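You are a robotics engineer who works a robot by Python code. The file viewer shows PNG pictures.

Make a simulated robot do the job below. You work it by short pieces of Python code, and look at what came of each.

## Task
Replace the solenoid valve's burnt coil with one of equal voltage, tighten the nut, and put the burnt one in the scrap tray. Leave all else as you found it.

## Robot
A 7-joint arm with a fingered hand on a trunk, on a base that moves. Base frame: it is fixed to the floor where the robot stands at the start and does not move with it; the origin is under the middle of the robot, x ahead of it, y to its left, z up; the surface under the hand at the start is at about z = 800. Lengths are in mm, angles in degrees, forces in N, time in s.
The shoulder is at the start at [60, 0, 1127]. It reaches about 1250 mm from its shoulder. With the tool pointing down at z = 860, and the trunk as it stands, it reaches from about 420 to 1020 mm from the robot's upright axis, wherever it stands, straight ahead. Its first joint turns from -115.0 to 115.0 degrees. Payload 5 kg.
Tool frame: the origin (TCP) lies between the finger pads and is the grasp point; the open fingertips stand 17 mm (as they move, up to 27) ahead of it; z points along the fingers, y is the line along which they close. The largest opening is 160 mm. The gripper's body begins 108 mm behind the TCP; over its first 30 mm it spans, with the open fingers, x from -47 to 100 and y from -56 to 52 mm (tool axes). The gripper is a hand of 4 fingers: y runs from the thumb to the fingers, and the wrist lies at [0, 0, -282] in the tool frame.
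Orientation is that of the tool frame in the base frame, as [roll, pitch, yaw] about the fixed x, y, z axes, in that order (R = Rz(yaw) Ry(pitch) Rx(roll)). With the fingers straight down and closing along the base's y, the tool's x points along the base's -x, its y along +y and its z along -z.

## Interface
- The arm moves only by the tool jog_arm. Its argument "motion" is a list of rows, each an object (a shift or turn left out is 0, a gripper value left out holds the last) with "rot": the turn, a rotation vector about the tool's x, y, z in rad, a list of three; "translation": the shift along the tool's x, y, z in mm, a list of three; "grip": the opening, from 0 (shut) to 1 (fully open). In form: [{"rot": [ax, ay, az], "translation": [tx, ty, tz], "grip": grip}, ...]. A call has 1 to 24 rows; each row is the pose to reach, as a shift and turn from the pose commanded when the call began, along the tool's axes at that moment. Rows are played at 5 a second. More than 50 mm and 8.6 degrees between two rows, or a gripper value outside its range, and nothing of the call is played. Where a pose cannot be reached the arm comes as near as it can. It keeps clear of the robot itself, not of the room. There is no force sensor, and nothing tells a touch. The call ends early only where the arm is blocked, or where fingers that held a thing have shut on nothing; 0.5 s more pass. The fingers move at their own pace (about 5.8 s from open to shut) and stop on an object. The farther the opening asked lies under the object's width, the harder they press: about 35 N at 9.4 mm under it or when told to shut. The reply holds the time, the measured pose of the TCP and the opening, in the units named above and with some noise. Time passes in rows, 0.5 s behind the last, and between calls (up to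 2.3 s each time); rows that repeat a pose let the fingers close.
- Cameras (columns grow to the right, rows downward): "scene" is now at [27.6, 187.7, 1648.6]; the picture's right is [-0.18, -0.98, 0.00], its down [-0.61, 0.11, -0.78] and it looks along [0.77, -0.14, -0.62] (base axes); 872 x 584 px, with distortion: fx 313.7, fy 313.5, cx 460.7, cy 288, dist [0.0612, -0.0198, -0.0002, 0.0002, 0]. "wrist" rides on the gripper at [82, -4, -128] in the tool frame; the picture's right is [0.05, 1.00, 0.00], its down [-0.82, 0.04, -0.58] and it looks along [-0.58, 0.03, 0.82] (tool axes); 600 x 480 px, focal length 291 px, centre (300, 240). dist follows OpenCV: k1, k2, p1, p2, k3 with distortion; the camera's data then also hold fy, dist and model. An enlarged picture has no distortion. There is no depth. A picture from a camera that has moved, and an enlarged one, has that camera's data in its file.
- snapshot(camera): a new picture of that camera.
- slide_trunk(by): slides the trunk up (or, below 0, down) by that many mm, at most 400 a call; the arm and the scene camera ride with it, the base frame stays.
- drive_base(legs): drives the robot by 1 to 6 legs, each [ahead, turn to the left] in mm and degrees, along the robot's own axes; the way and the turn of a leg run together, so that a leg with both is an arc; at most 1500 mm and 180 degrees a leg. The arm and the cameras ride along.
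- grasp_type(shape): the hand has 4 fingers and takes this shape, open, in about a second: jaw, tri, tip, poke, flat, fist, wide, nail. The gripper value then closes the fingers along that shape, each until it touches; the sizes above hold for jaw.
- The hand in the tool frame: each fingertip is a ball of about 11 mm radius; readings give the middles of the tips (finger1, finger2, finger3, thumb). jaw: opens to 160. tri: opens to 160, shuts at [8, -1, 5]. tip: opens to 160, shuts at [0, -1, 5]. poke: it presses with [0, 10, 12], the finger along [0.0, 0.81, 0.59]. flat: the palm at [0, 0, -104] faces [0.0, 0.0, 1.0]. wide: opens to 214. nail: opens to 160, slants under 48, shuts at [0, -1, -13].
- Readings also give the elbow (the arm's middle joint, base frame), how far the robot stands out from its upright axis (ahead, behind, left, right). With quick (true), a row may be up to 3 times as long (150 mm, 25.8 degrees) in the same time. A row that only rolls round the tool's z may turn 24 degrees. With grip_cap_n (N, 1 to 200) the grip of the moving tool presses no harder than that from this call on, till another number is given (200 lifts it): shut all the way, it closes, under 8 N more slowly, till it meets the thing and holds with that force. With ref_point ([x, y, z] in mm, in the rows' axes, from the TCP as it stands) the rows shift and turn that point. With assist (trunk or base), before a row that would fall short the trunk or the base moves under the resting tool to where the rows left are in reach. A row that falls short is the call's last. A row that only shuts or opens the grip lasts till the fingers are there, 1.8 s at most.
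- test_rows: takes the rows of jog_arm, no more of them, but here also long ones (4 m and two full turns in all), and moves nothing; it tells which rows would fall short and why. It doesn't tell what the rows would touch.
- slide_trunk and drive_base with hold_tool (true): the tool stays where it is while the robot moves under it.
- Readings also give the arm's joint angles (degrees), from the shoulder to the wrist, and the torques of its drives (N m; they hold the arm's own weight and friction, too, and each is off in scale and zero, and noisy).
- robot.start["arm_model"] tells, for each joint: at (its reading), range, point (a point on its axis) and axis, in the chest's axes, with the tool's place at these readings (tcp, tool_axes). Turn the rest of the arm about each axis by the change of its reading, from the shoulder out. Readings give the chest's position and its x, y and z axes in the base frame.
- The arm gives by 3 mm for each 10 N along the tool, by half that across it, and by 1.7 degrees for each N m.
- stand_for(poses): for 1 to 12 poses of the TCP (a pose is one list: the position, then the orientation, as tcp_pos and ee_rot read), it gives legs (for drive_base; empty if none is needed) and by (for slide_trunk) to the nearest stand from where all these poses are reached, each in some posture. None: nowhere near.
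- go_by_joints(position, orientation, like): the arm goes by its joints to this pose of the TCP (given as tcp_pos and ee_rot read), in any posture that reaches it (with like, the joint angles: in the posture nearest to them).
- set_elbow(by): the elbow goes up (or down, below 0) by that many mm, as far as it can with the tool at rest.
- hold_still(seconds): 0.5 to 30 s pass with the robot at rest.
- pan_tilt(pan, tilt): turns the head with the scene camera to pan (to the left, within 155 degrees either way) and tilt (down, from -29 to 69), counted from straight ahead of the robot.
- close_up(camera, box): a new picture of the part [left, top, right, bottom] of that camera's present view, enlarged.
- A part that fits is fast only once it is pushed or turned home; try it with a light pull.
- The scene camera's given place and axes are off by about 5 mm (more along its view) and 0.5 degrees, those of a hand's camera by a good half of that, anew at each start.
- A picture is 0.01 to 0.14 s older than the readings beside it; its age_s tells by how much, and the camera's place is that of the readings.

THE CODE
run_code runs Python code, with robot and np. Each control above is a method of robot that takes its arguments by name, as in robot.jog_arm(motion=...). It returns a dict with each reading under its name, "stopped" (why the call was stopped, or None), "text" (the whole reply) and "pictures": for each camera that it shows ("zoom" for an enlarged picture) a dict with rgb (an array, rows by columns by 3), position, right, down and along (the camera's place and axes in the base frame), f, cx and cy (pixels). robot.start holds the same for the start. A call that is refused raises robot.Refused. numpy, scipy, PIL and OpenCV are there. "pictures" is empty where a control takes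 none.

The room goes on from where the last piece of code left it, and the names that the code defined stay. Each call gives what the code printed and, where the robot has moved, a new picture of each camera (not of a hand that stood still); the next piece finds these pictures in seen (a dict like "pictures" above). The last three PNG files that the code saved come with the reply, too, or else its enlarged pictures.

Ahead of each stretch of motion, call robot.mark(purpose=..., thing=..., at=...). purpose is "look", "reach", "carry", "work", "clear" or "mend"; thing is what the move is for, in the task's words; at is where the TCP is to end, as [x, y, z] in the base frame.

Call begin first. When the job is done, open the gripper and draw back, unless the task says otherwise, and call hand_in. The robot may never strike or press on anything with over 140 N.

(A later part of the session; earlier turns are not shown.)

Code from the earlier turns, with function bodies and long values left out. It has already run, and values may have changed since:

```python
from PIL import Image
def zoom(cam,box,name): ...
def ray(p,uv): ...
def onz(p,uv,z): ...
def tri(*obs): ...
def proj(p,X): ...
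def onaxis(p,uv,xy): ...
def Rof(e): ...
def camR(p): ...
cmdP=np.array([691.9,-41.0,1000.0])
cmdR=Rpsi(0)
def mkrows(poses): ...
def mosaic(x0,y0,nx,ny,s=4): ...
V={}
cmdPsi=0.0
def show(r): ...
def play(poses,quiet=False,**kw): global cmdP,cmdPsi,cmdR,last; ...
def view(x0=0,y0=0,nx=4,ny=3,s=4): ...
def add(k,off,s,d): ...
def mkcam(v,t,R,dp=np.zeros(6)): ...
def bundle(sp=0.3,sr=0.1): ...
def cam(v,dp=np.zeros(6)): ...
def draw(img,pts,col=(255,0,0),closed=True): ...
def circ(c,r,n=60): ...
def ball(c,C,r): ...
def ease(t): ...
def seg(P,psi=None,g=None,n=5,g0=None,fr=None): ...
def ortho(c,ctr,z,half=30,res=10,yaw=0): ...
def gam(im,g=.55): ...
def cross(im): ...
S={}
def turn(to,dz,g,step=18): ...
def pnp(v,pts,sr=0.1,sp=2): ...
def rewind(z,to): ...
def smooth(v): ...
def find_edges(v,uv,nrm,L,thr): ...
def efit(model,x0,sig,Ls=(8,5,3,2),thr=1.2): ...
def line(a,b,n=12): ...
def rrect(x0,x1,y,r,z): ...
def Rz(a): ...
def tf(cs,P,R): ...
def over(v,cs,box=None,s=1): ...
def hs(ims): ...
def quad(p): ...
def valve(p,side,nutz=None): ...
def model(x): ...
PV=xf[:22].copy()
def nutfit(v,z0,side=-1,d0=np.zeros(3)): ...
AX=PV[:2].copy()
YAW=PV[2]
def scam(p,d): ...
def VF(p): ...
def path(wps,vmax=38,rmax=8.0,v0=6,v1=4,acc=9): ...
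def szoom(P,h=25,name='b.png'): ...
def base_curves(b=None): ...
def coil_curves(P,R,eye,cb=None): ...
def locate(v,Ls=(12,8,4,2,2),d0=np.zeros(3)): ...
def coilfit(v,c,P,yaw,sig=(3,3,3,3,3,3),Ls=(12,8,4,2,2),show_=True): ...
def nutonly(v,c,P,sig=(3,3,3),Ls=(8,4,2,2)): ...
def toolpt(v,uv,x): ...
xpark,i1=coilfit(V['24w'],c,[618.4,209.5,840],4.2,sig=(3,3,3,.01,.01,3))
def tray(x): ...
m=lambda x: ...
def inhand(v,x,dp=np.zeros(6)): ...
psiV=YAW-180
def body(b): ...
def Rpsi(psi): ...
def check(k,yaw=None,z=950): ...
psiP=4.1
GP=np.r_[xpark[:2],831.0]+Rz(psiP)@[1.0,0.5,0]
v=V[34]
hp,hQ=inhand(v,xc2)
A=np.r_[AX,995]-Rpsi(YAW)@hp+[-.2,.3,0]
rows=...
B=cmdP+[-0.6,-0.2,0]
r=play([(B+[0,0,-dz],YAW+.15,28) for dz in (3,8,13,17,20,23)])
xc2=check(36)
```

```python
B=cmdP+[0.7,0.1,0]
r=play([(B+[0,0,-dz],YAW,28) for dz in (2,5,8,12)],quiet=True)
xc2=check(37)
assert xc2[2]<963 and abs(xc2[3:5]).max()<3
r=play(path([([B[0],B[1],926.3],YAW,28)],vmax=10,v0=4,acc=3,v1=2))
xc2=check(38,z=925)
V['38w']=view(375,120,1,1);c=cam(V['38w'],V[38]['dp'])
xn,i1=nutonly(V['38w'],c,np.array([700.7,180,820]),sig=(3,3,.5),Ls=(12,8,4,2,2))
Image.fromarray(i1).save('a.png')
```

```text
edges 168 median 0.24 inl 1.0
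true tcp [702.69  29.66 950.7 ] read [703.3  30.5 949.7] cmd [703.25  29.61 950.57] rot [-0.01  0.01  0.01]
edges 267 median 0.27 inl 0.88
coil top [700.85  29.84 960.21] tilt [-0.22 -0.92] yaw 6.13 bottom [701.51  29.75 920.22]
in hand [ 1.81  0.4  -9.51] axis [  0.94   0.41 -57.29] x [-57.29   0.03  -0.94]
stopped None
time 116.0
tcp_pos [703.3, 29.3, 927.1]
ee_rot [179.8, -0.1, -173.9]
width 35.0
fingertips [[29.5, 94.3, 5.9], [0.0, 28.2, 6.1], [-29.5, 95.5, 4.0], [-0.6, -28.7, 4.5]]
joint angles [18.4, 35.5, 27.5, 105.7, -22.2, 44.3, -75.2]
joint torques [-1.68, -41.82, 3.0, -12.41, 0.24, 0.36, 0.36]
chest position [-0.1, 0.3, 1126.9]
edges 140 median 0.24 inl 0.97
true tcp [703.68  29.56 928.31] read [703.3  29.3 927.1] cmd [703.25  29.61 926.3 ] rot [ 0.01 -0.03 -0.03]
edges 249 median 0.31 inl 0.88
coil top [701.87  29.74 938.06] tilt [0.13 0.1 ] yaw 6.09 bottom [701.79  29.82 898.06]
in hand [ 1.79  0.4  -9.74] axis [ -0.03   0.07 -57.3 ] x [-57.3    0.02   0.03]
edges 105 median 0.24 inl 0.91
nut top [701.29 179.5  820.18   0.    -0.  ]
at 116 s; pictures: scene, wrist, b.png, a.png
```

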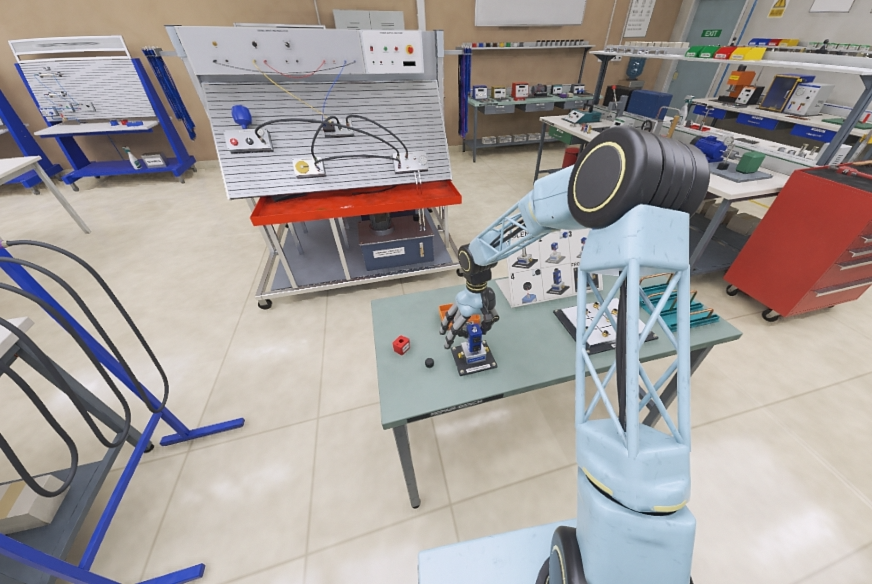

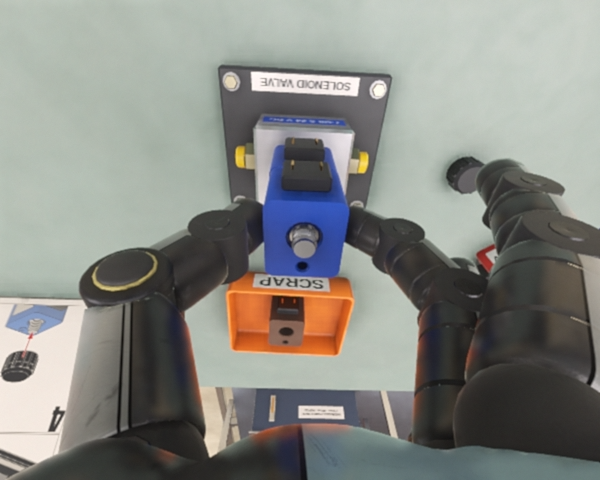

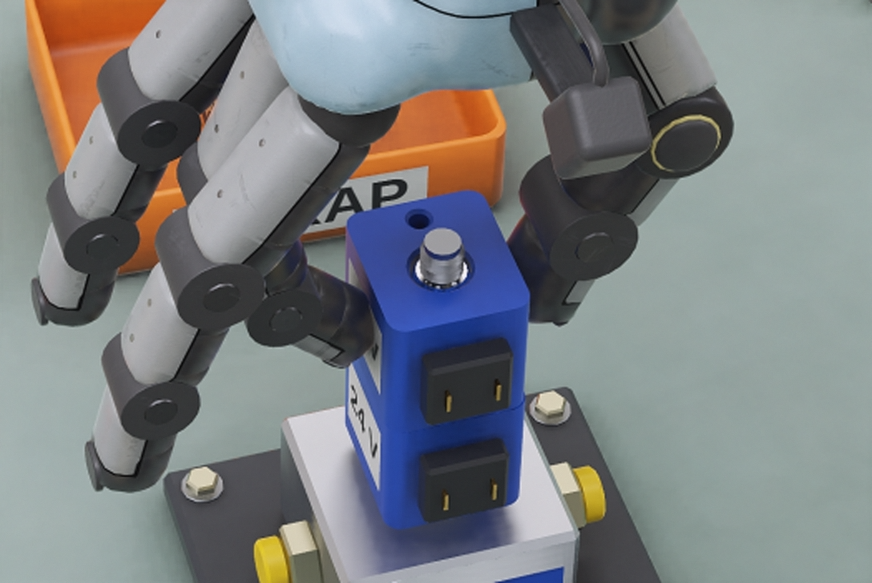

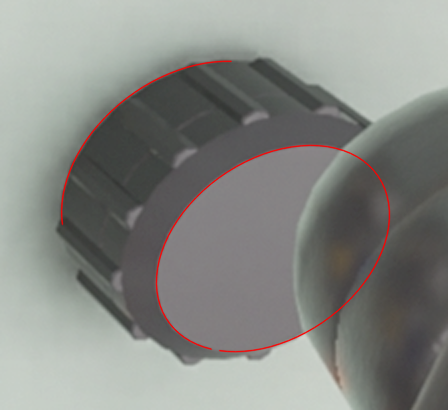

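```python
robot.mark(purpose='clear',thing='upper (good) coil',at=[*AX.tolist(),975])
r=play([(cmdP+[0,0,2],cmdPsi,56)],quiet=True)
GN=np.array([701.1,179.8,819.8])
robot.mark(purpose='reach',thing='nut',at=GN.tolist())
rows=path([([703,30,966],YAW,58),([702,65,986],16,56),([701,135,975],38,50),([701,175,915],54,46),([*GN[:2],860],60,44),(GN,60,42)],acc=7,v1=2.5,rmax=8.2)
print(np.array([np.r_[p,a,g] for p,a,g in rows]),len(rows))
r=play(rows)
V[39]=view(225,160,1,1);v=V[39]
xn,i1=nutonly(v,cam(v),v['tcp']+[0,0,.3],Ls=(16,10,6,3,2))
pn=v['R'].T@(xn[:3]-v['tcp']);print(pn)
Image.fromarray(i1).save('a.png')
```

```text
[[703.24  29.63 937.71   5.87  58.  ]
 [703.14  29.76 953.9    5.87  58.  ]
 [702.75  35.93 974.75   7.53  57.69]
 [702.07  61.79 985.79  15.04  56.21]
 [701.55  88.68 984.56  23.12  54.19]
 [701.16 114.74 980.48  31.19  51.89]
 [701.   138.5  973.38  39.26  49.68]
 [701.   160.76 949.82  47.29  47.73]
 [701.   174.91 915.55  53.91  46.03]
 [701.06 178.84 883.02  58.59  44.83]
 [701.1  179.8  857.05  60.    43.87]
 [701.1  179.8  837.85  60.    42.96]
 [701.1  179.8  825.43  60.    42.31]
 [701.1  179.8  819.8   60.    42.  ]] 14
stopped None
time 120.2
tcp_pos [699.9, 182.4, 819.5]
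ee_rot [-179.9, 0.1, -120.2]
width 42.4
fingertips [[30.3, 124.3, -14.8], [-0.5, 31.0, 5.6], [-30.2, 122.1, -12.9], [-0.2, -34.2, 3.6]]
joint angles [8.4, 48.6, 33.1, 103.1, -39.3, 40.4, -102.9]
joint torques [-0.82, -46.17, 5.42, -10.55, 0.37, 0.51, 0.42]
chest position [-0.1, 0.4, 1126.8]
edges 109 median 0.26 inl 0.94
nut top [699.56 179.81 820.    -0.     0.  ]
[ 2.41 -1.01 -0.5 ]
at 120 s; pictures: scene, wrist, a.png
```

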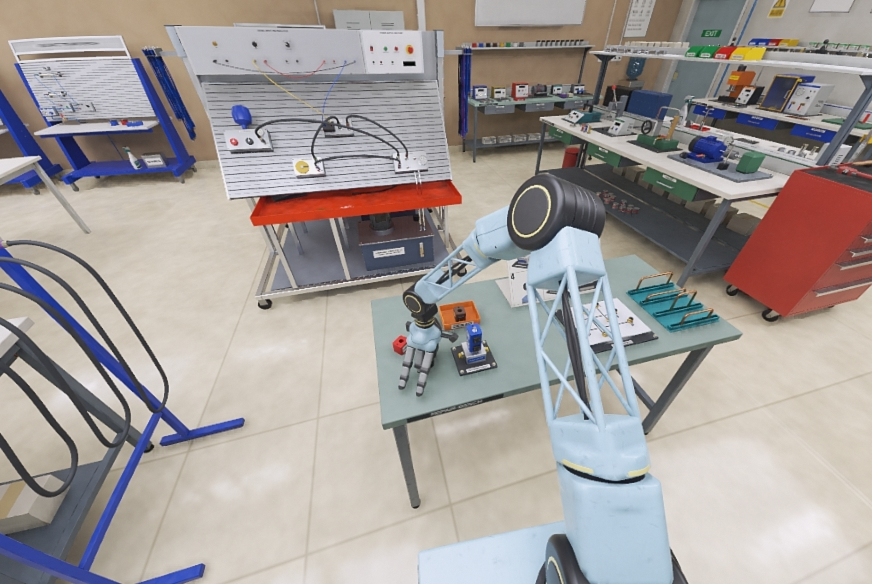

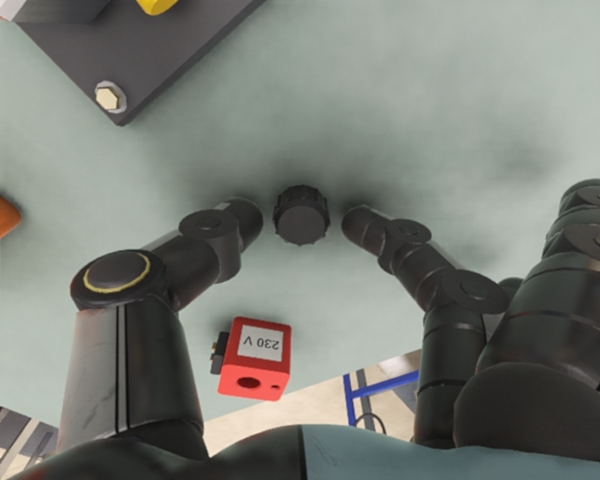

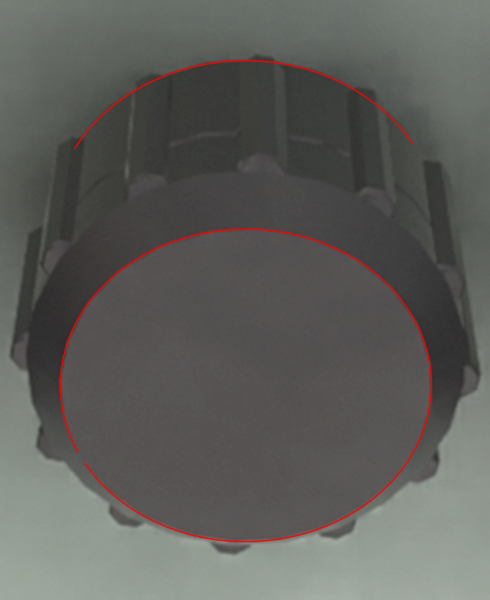

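```python
r=play([(cmdP+cmdR@[2.2,-0.8,0],60,34)],grip_cap_n=16,quiet=True)
V[40]=view(225,160,1,1);v=V[40]
xn,i1=nutonly(v,cam(v),v['tcp']+[0,0,.5],Ls=(12,8,5,3,2))
pn=v['R'].T@(xn[:3]-v['tcp']);print(pn)
assert abs(pn[0])<1.1
r=play([(cmdP,60,20)])
V[41]=view(225,160,1,1);v=V[41]
xn,i2=nutonly(v,cam(v),v['tcp']+[0,0,.5],sig=(3,3,3,3,3),Ls=(12,8,5,3,2))
pn=v['R'].T@(xn[:3]-v['tcp']);print(pn)
Image.fromarray(hs([i1,i2])).save('a.png')
```

```text
edges 109 median 0.26 inl 0.94
nut top [698.93 180.4  819.52  -0.     0.  ]
[-0.78 -0.16 -0.62]
stopped None
time 122.2
tcp_pos [698.4, 179.8, 818.8]
ee_rot [-179.9, 0.1, -120.2]
width 27.0
fingertips [[30.8, 107.3, -1.1], [-0.1, 21.8, 4.6], [-29.5, 110.5, -2.7], [-0.5, -24.6, 3.2]]
joint angles [8.7, 48.5, 33.1, 103.3, -39.4, 40.2, -103.0]
joint torques [-0.82, -47.14, 5.73, -10.16, 0.39, 0.6, 0.25]
chest position [-0.1, 0.4, 1126.8]
edges 110 median 0.24 inl 0.95
nut top [699.22 180.09 820.32  -0.27   0.6 ]
[-0.67 -0.56 -1.52]
at 122 s; pictures: scene, wrist, a.png
```

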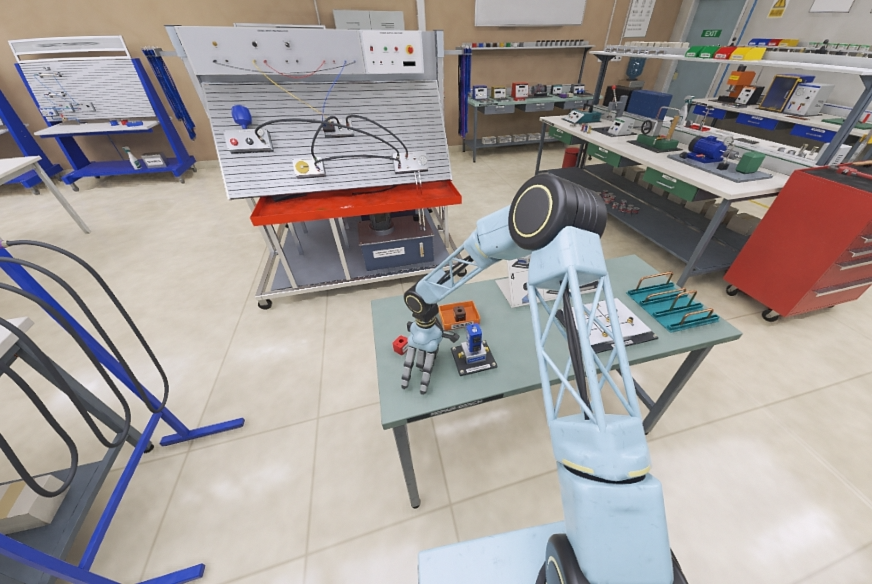

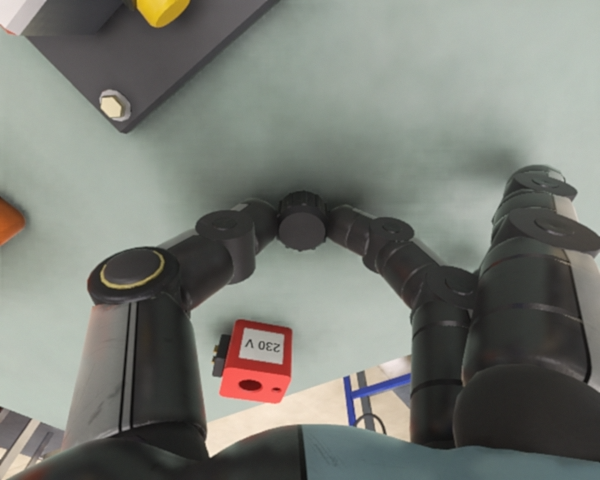

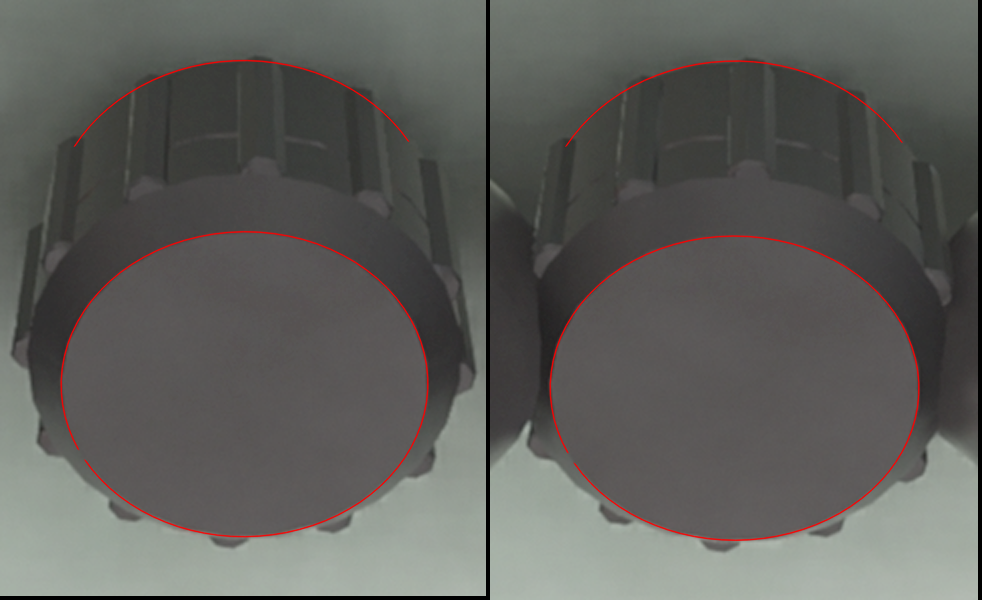

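```python
A=np.r_[AX,971.5]-Rpsi(96)@pn+[-.2,.3,0]
robot.mark(purpose='carry',thing='nut',at=[A[0],A[1],961])
rows=path([(cmdP+[0,0,40],62,20),([700,155,945],75,20),([701,90,984],88,20),([A[0],A[1]+12,984],96,20),(A,96,20)],acc=6,v1=2.5)
print(np.array([np.r_[p,a,g] for p,a,g in rows]),len(rows))
r=play(rows)
def locate2(v):
    e=Rz(-YAW)@(cam(v)['position']-np.r_[AX,0]);side=0 if abs(e[1])<45 else np.sign(e[1])
    def m(x):
        p=PV.copy();p[19:22]=x[6:9]
        return [(v,[proj(cam(v,x[:6]),q) for q in valve(p,side)[:-1]+base_curves()[4:]])]
    d=locate(v)
    x=efit(m,np.r_[d,0,0,0],np.r_[2,2,2,[np.radians(.15)]*3,.3,.3,1.5],Ls=(8,4,2,2))
    print('true tcp',v['tcp']+x[:3],'coil',x[6:]);v['dp']=x[:6];return x[:6]
def ncheck(k):
    global pn
    V[k]=view(150,40,2,2);v=V[k];d=locate2(v);w=view(225,160,1,1);V[k,'n']=w
    x,im=nutonly(w,cam(w,d),v['tcp']+d[:3]+v['R']@pn,sig=(3,3,3,3,3),Ls=(12,8,5,3,2))
    pn=v['R'].T@(x[:3]-v['tcp']-d[:3]);print('in hand',pn,'bottom',x[:3]+Rof([x[3],x[4],0])@[0,0,-20],'on axis',onaxis(cam(w,d),proj(cam(w,d),x[:3])[0],AX))
    Image.fromarray(hs([w['rgb'],im])).save('a.png');S[k]=szoom([*AX,935]);return x
xn=ncheck(42)
```

```text
[[700.69 177.49 828.2   60.23  20.  ]
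 [700.69 177.49 841.94  60.85  20.  ]
 [700.69 177.49 861.03  62.09  20.  ]
 [700.56 175.18 885.33  64.59  20.  ]
 [700.25 168.18 914.25  68.89  20.  ]
 [700.   154.34 946.06  75.25  20.  ]
 [700.46 128.48 970.2   81.24  20.  ]
 [700.94  99.74 982.88  86.28  20.  ]
 [701.02  73.58 984.    91.25  20.  ]
 [701.04  52.69 984.    95.03  20.  ]
 [701.05  37.55 982.42  96.    20.  ]
 [701.05  31.59 974.21  96.    20.  ]
 [701.05  29.21 969.98  96.    20.  ]] 13
stopped None
time 125.3
tcp_pos [700.3, 29.0, 969.1]
ee_rot [180.0, -0.2, -84.1]
width 26.7
fingertips [[29.9, 95.5, 3.9], [-0.5, 22.4, 5.7], [-30.2, 94.0, 4.4], [-0.5, -24.6, 3.2]]
joint angles [34.7, 39.6, 51.1, 105.1, -37.9, 54.1, -152.5]
joint torques [-1.03, -39.96, 7.44, -11.68, 0.31, 0.68, 0.31]
chest position [-0.1, 0.4, 1126.8]
edges 150 median 0.23 inl 0.97
true tcp [700.67  28.46 969.8 ] read [700.3  29.  969.1] cmd [701.05  29.21 969.98] rot [ 0.03 -0.01  0.07]
edges 314 median 0.23 inl 0.96
true tcp [700.52  28.26 969.81] coil [0.24 0.15 0.29]
edges 107 median 0.27 inl 0.88
nut top [700.81  28.77 971.55  -0.66   0.03]
in hand [-0.48 -0.34 -1.74] bottom [700.8   28.55 951.55] on axis (array([700.7 ,  29.46, 970.52]), np.float64(1.0566369236135076))
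at 125 s; pictures: scene, wrist, a.png, b.png
```

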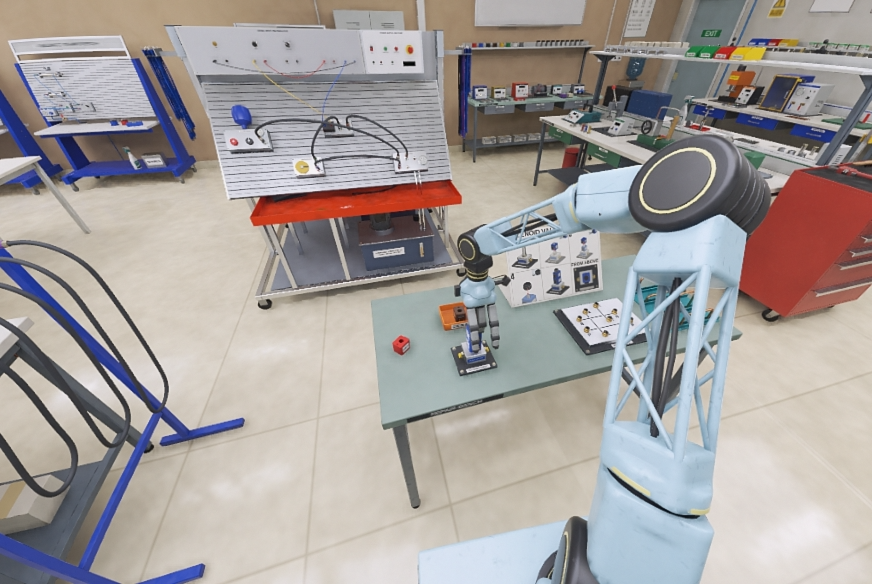

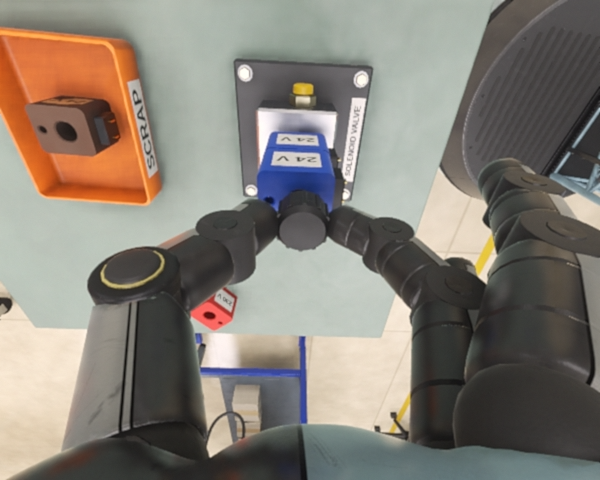

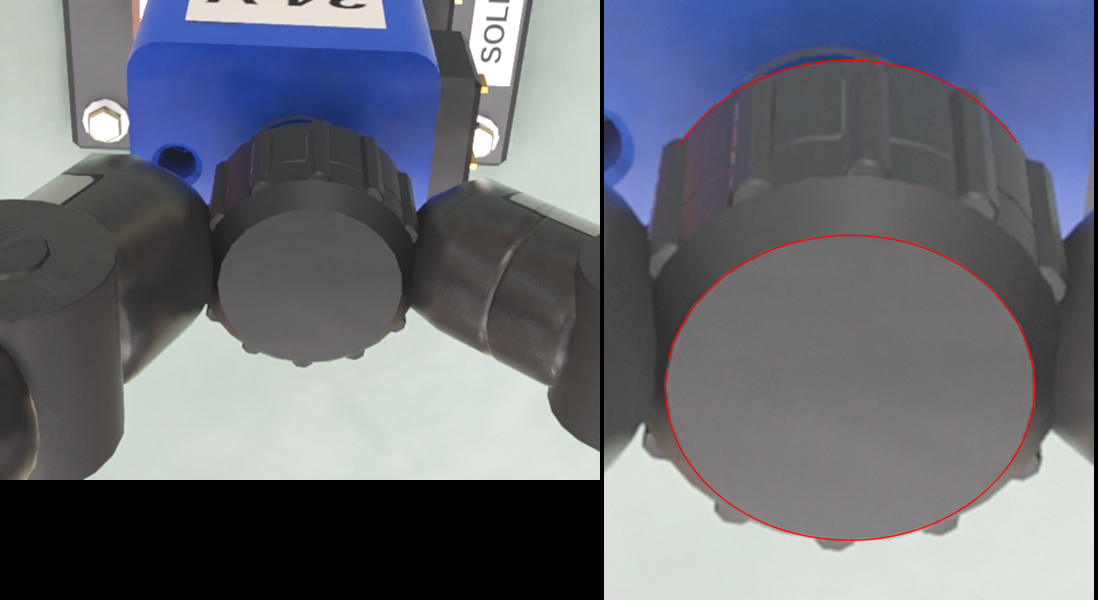

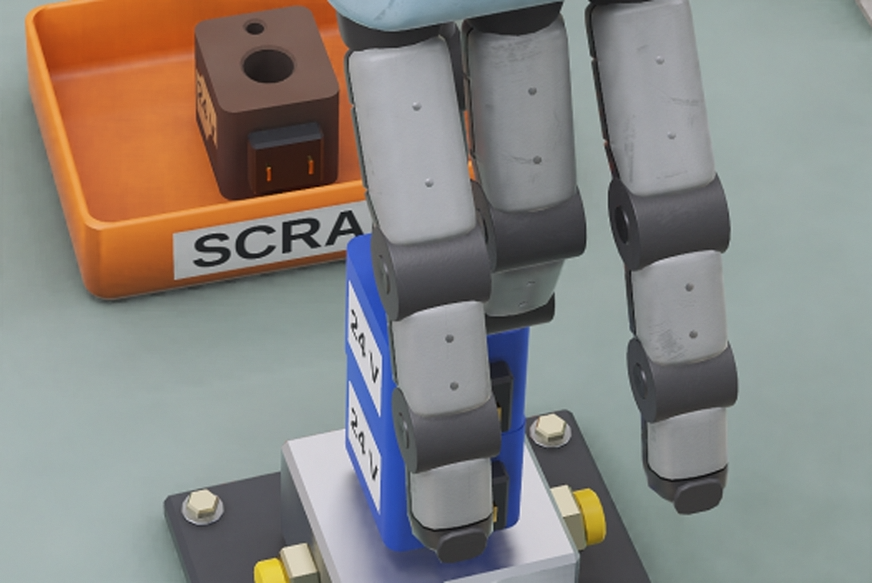

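```python
B=cmdP+[0.6,0.7,0]
r=play([(B+[0,0,-dz],96,20) for dz in (1.5,4,6.5,8.5,10.5)])
xn=ncheck(43)
```

```text
stopped None
time 126.5
tcp_pos [700.9, 29.1, 961.4]
ee_rot [179.9, -0.2, -84.1]
width 26.3
fingertips [[29.9, 95.5, 3.9], [-0.5, 22.4, 5.7], [-30.2, 94.0, 4.4], [-0.5, -24.6, 3.2]]
joint angles [34.2, 40.2, 50.5, 105.2, -38.5, 53.5, -152.0]
joint torques [-2.19, -39.21, 7.9, -10.85, 0.46, 0.39, 0.18]
chest position [-0.0, 0.2, 1126.8]
edges 150 median 0.24 inl 0.99
true tcp [701.78  29.06 961.51] read [700.9  29.1 961.4] cmd [701.65  29.91 959.48] rot [ 0.03 -0.03  0.07]
edges 298 median 0.23 inl 0.98
true tcp [701.45  28.88 961.56] coil [0.27 0.13 0.26]
edges 107 median 0.27 inl 0.86
nut top [701.66  29.19 963.54  -0.51  -0.04]
in hand [-0.28 -0.24 -1.98] bottom [701.68  29.01 943.54] on axis (array([701.59,  29.61, 962.9 ]), np.float64(0.14487789629200212))
at 127 s; pictures: scene, wrist, a.png, b.png
```

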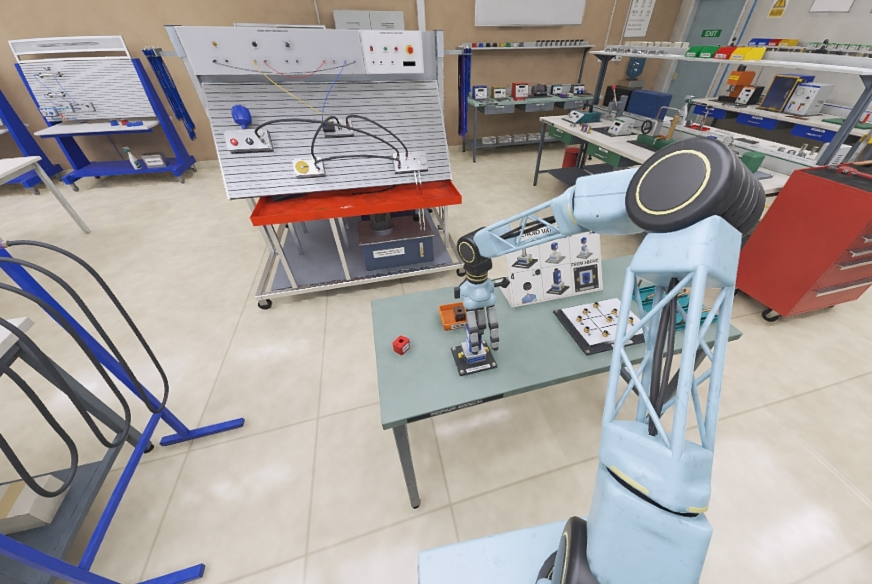

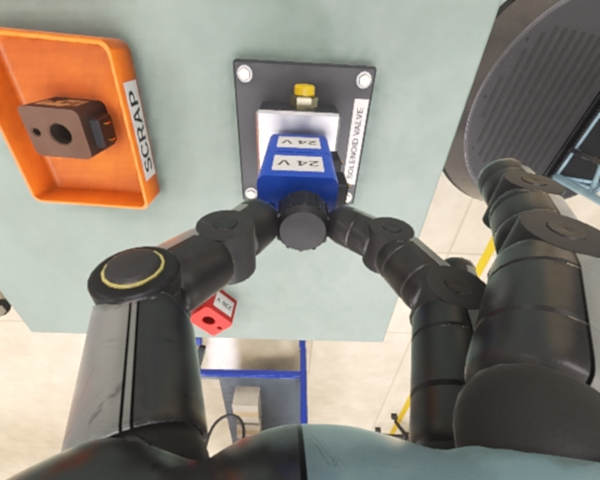

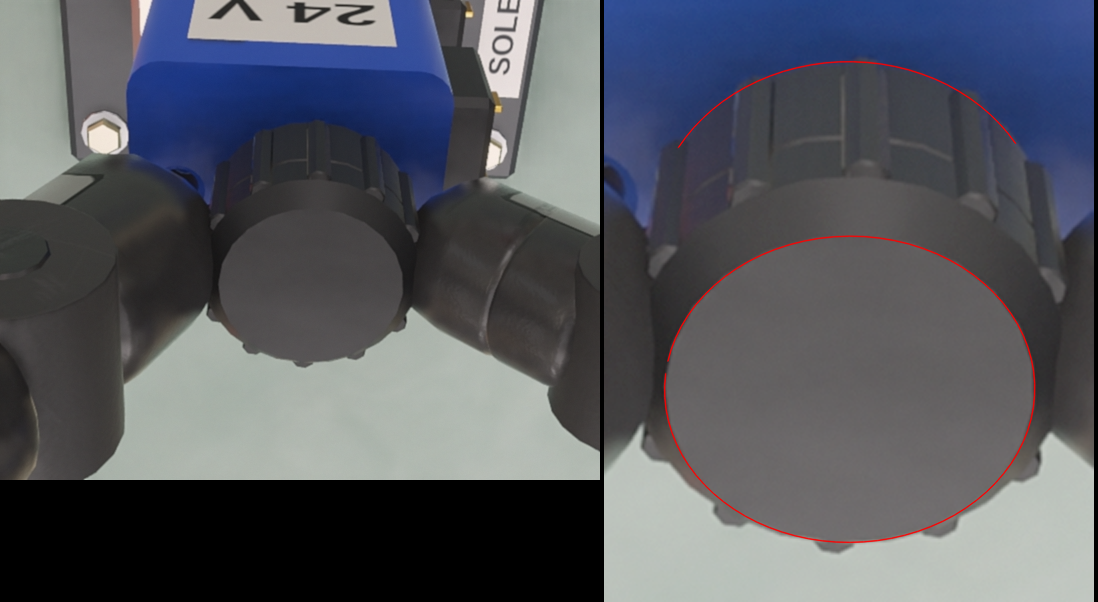

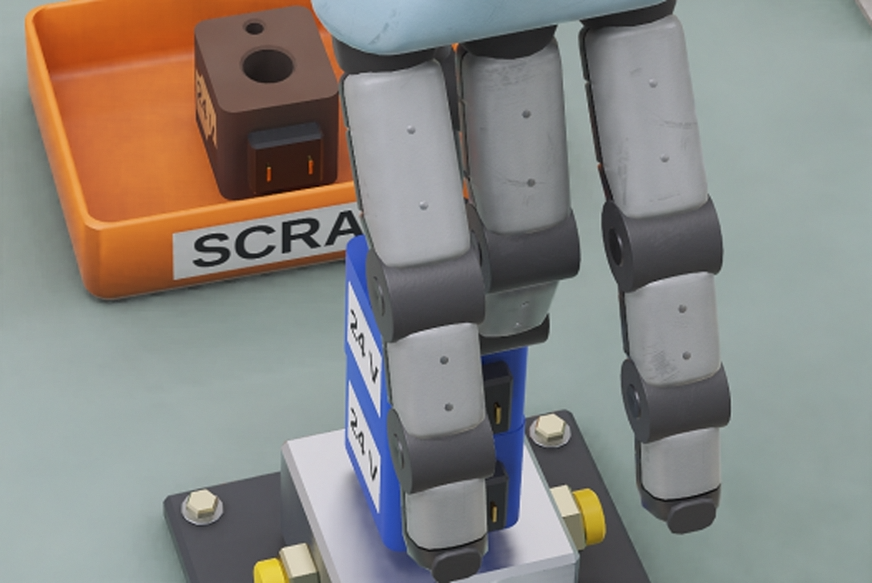

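```python
robot.mark(purpose='work',thing='nut',at=[*AX.tolist(),959])
r=play(turn(-264,-1.7,20,step=18))
xn=ncheck(44)
```

```text
stopped None
time 131.1
tcp_pos [701.7, 30.0, 959.2]
ee_rot [-179.7, 0.2, -84.1]
width 25.9
fingertips [[29.9, 95.5, 3.9], [-0.5, 22.4, 5.7], [-30.2, 94.0, 4.4], [-0.5, -24.6, 3.2]]
joint angles [-29.9, 34.8, -36.2, 105.4, 27.0, 48.4, 154.4]
joint torques [-0.23, -37.37, -8.98, -11.93, 0.52, 0.66, 0.24]
chest position [-0.5, 0.8, 1127.0]
edges 148 median 0.24 inl 0.95
true tcp [701.52  28.59 959.69] read [701.7  30.  959.2] cmd [701.65  29.91 957.78] rot [-0.03 -0.03  0.12]
edges 303 median 0.25 inl 0.95
true tcp [701.39  28.9  959.76] coil [0.14 0.06 0.37]
edges 107 median 0.3 inl 0.89
nut top [701.55  29.13 961.95  -0.45  -0.16]
in hand [-0.22 -0.19 -2.19] bottom [701.6   28.97 941.95] on axis (array([701.47,  29.59, 961.26]), np.float64(0.2674385601382692))
at 131 s; pictures: scene, wrist, a.png, b.png
```

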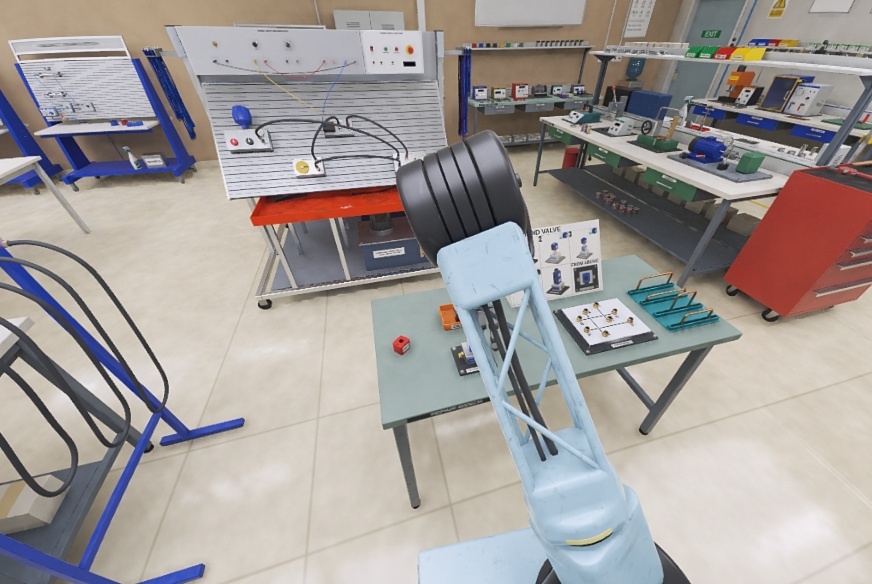

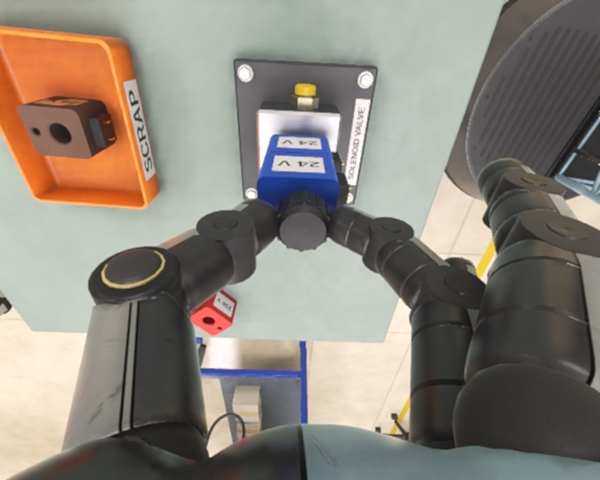

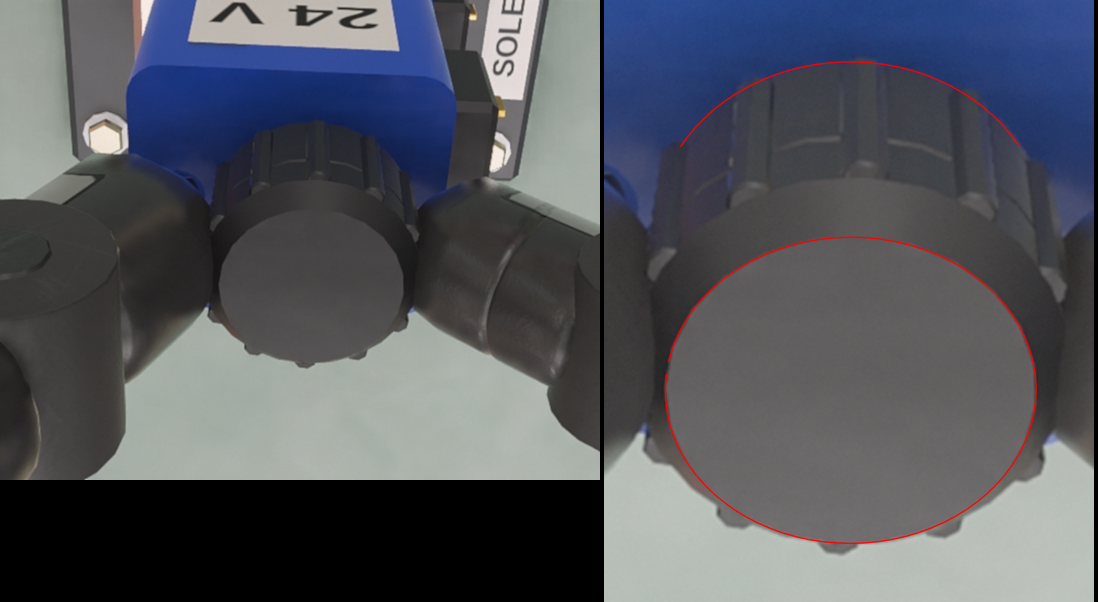

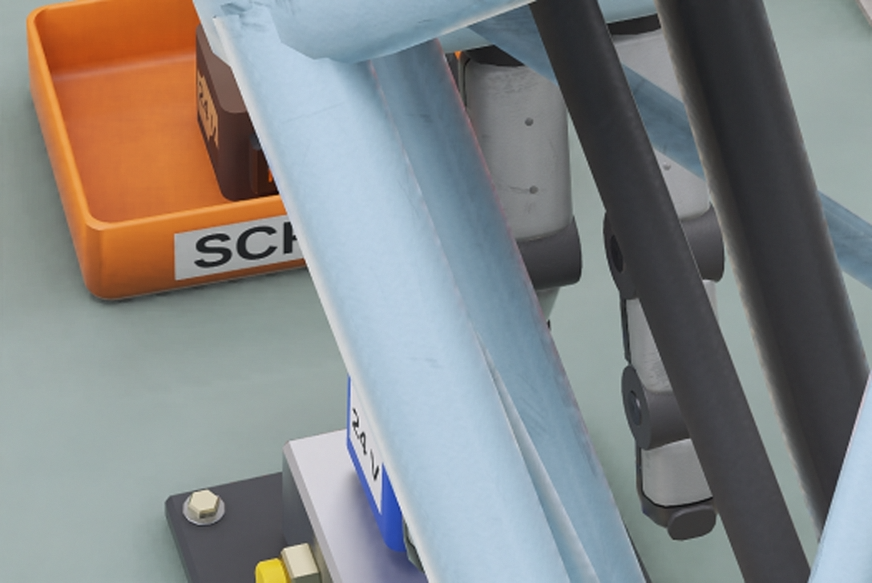

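```python
NXY=np.array([701.6,29.9])
robot.mark(purpose='work',thing='nut',at=[*AX.tolist(),958.5])
r=rewind(960.4,96)
xn=ncheck(45)
assert abs(pn[0])<2.2
r=play(turn(-264,-1.6,20,step=20))
xn=ncheck(46)
```

```text
stopped None
time 137.5
tcp_pos [701.9, 31.3, 958.9]
ee_rot [-179.9, -0.2, -83.9]
width 27.1
fingertips [[30.2, 110.3, -2.7], [-0.8, 22.0, 6.1], [-31.0, 111.6, -4.4], [0.2, -24.2, 3.1]]
joint angles [34.1, 40.4, 50.5, 105.2, -38.8, 53.3, -151.7]
joint torques [-1.33, -42.05, 8.19, -12.77, 0.02, 0.29, 0.28]
chest position [-0.1, 0.3, 1126.5]
edges 148 median 0.25 inl 0.96
true tcp [702.53  29.54 959.45] read [701.9  31.3 958.9] cmd [701.6  29.9 960.4] rot [ 0.   -0.02 -0.13]
edges 301 median 0.23 inl 0.96
true tcp [702.26  29.52 959.49] coil [0.2  0.14 0.24]
edges 110 median 0.28 inl 0.89
nut top [701.56  29.26 961.88  -0.51  -0.16]
in hand [ 0.2   0.72 -2.39] bottom [701.61  29.08 941.88] on axis (array([701.5 ,  29.59, 961.37]), np.float64(0.24131475639948877))
stopped None
time 141.8
tcp_pos [701.2, 30.7, 958.7]
ee_rot [-180.0, -0.1, -84.3]
width 25.3
fingertips [[29.6, 94.7, 4.3], [-0.2, 22.1, 5.0], [-30.9, 95.5, 5.0], [-0.1, -24.6, 4.2]]
joint angles [-29.8, 34.9, -35.9, 105.3, 26.7, 48.3, 154.8]
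joint torques [-1.49, -41.23, -9.1, -13.36, 0.38, 0.48, 0.38]
chest position [-0.1, 0.5, 1126.9]
edges 147 median 0.24 inl 0.95
true tcp [702.14  29.66 958.18] read [701.2  30.7 958.7] cmd [701.6  29.9 958.8] rot [ 0.02 -0.04  0.17]
edges 299 median 0.23 inl 0.97
true tcp [701.83  29.62 958.24] coil [0.26 0.16 0.25]
edges 110 median 0.25 inl 0.93
nut top [701.64  29.38 960.24  -0.56  -0.07]
in hand [ 0.22  0.22 -2.  ] bottom [701.66  29.18 940.24] on axis (array([701.6 ,  29.61, 959.9 ]), np.float64(0.1395927933836396))
at 142 s; pictures: scene, wrist, a.png, b.png
```

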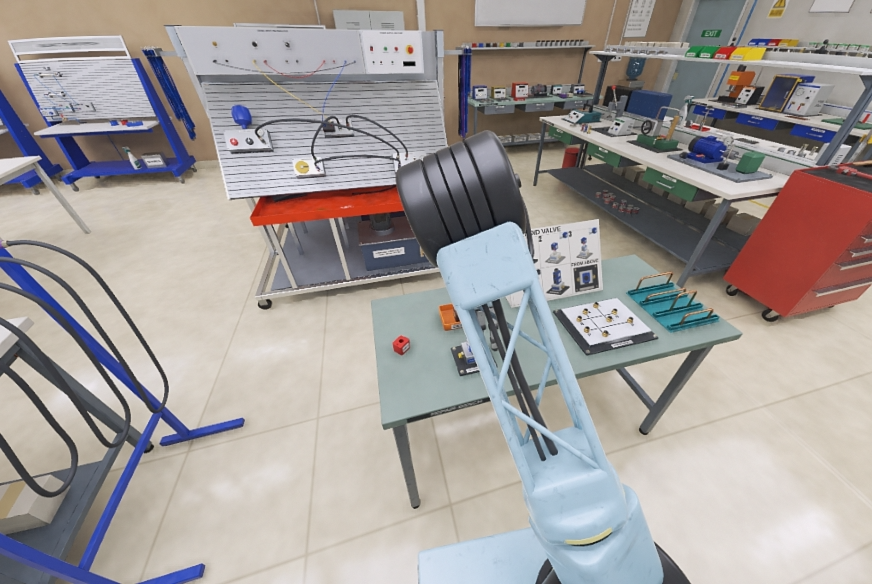

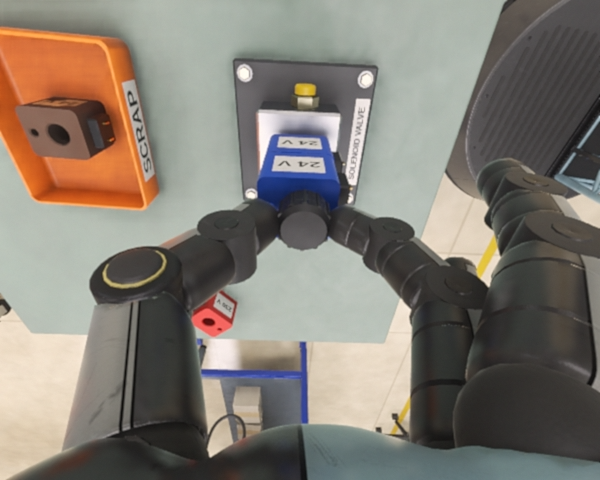

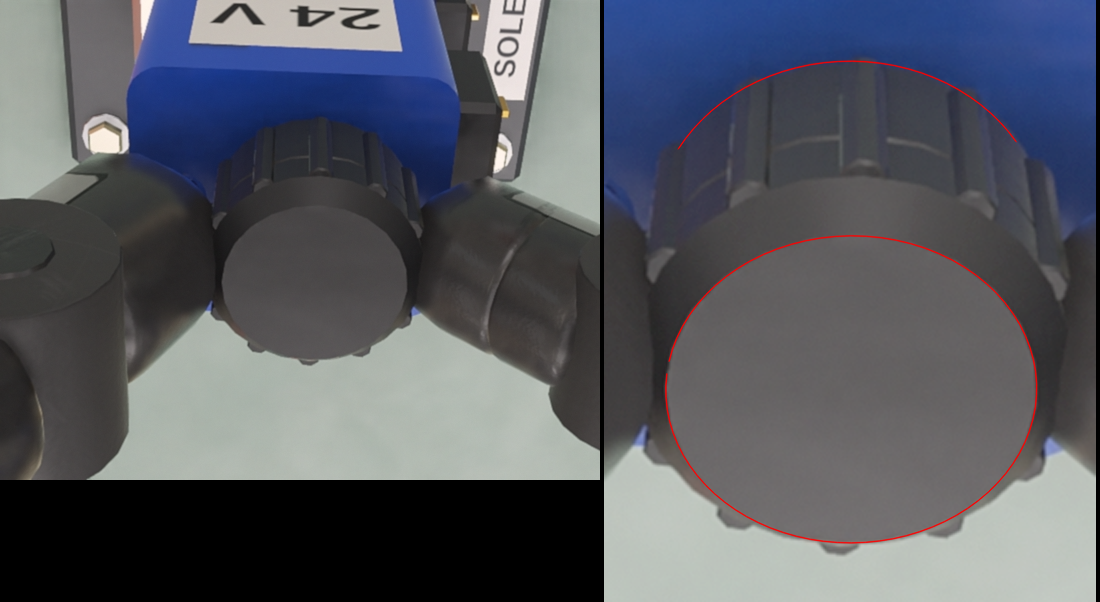

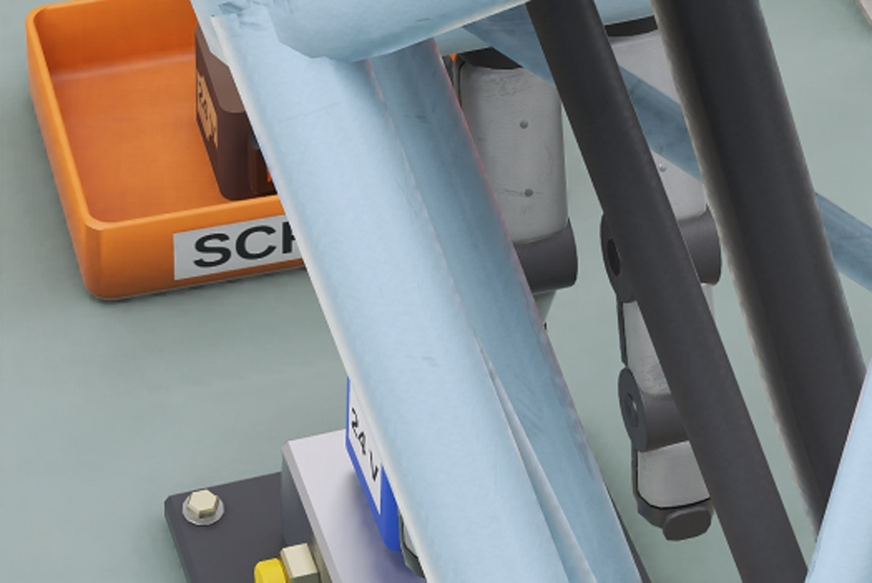

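```python
robot.mark(purpose='work',thing='nut',at=[*AX.tolist(),957.3])
r=rewind(959.2,96)
xn=ncheck(47)
assert abs(pn[0])<2.2
r=play(turn(-264,-1.5,20,step=20))
xn=ncheck(48)
```

```text
stopped None
time 149.2
tcp_pos [702.3, 28.8, 958.2]
ee_rot [179.9, 0.1, -84.1]
width 28.1
fingertips [[30.1, 112.4, -4.2], [0.3, 22.6, 4.6], [-30.2, 110.1, -3.9], [0.3, -24.1, 2.9]]
joint angles [33.9, 40.3, 50.0, 105.2, -38.3, 53.1, -152.2]
joint torques [-0.04, -40.38, 7.84, -12.19, 0.44, 0.94, 0.21]
chest position [0.1, 0.3, 1126.9]
edges 146 median 0.23 inl 0.96
true tcp [702.44  28.95 958.62] read [702.3  28.8 958.2] cmd [701.6  29.9 959.2] rot [-0.01 -0.03  0.09]
edges 299 median 0.24 inl 0.96
true tcp [702.07  29.15 958.74] coil [0.28 0.09 0.24]
edges 110 median 0.26 inl 0.9
nut top [701.65  29.23 960.33  -0.47  -0.17]
in hand [-0.13  0.41 -1.59] bottom [701.71  29.07 940.33] on axis (array([701.59,  29.6 , 959.77]), np.float64(0.1518090941497428))
stopped None
time 153.7
tcp_pos [701.7, 29.7, 956.2]
ee_rot [-180.0, -0.1, -84.0]
width 27.1
fingertips [[30.0, 102.5, 1.8], [0.3, 22.6, 4.6], [-29.9, 93.5, 3.5], [0.2, -23.6, 4.4]]
joint angles [-30.4, 35.2, -36.7, 105.3, 27.4, 48.5, 154.1]
joint torques [-2.02, -42.65, -9.11, -13.89, 0.62, 0.72, 0.27]
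chest position [-0.0, 0.5, 1126.7]
edges 147 median 0.25 inl 0.98
true tcp [702.63  29.61 957.51] read [701.7  29.7 956.2] cmd [701.6  29.9 957.7] rot [ 0.03 -0.04 -0.04]
edges 300 median 0.23 inl 0.94
true tcp [702.21  29.4  957.63] coil [0.29 0.15 0.25]
edges 110 median 0.27 inl 0.92
nut top [701.68  29.28 958.91  -0.48  -0.09]
in hand [ 0.07  0.54 -1.28] bottom [701.71  29.11 938.91] on axis (array([701.63,  29.61, 958.41]), np.float64(0.11376279429714296))
at 154 s; pictures: scene, wrist, a.png, b.png
```

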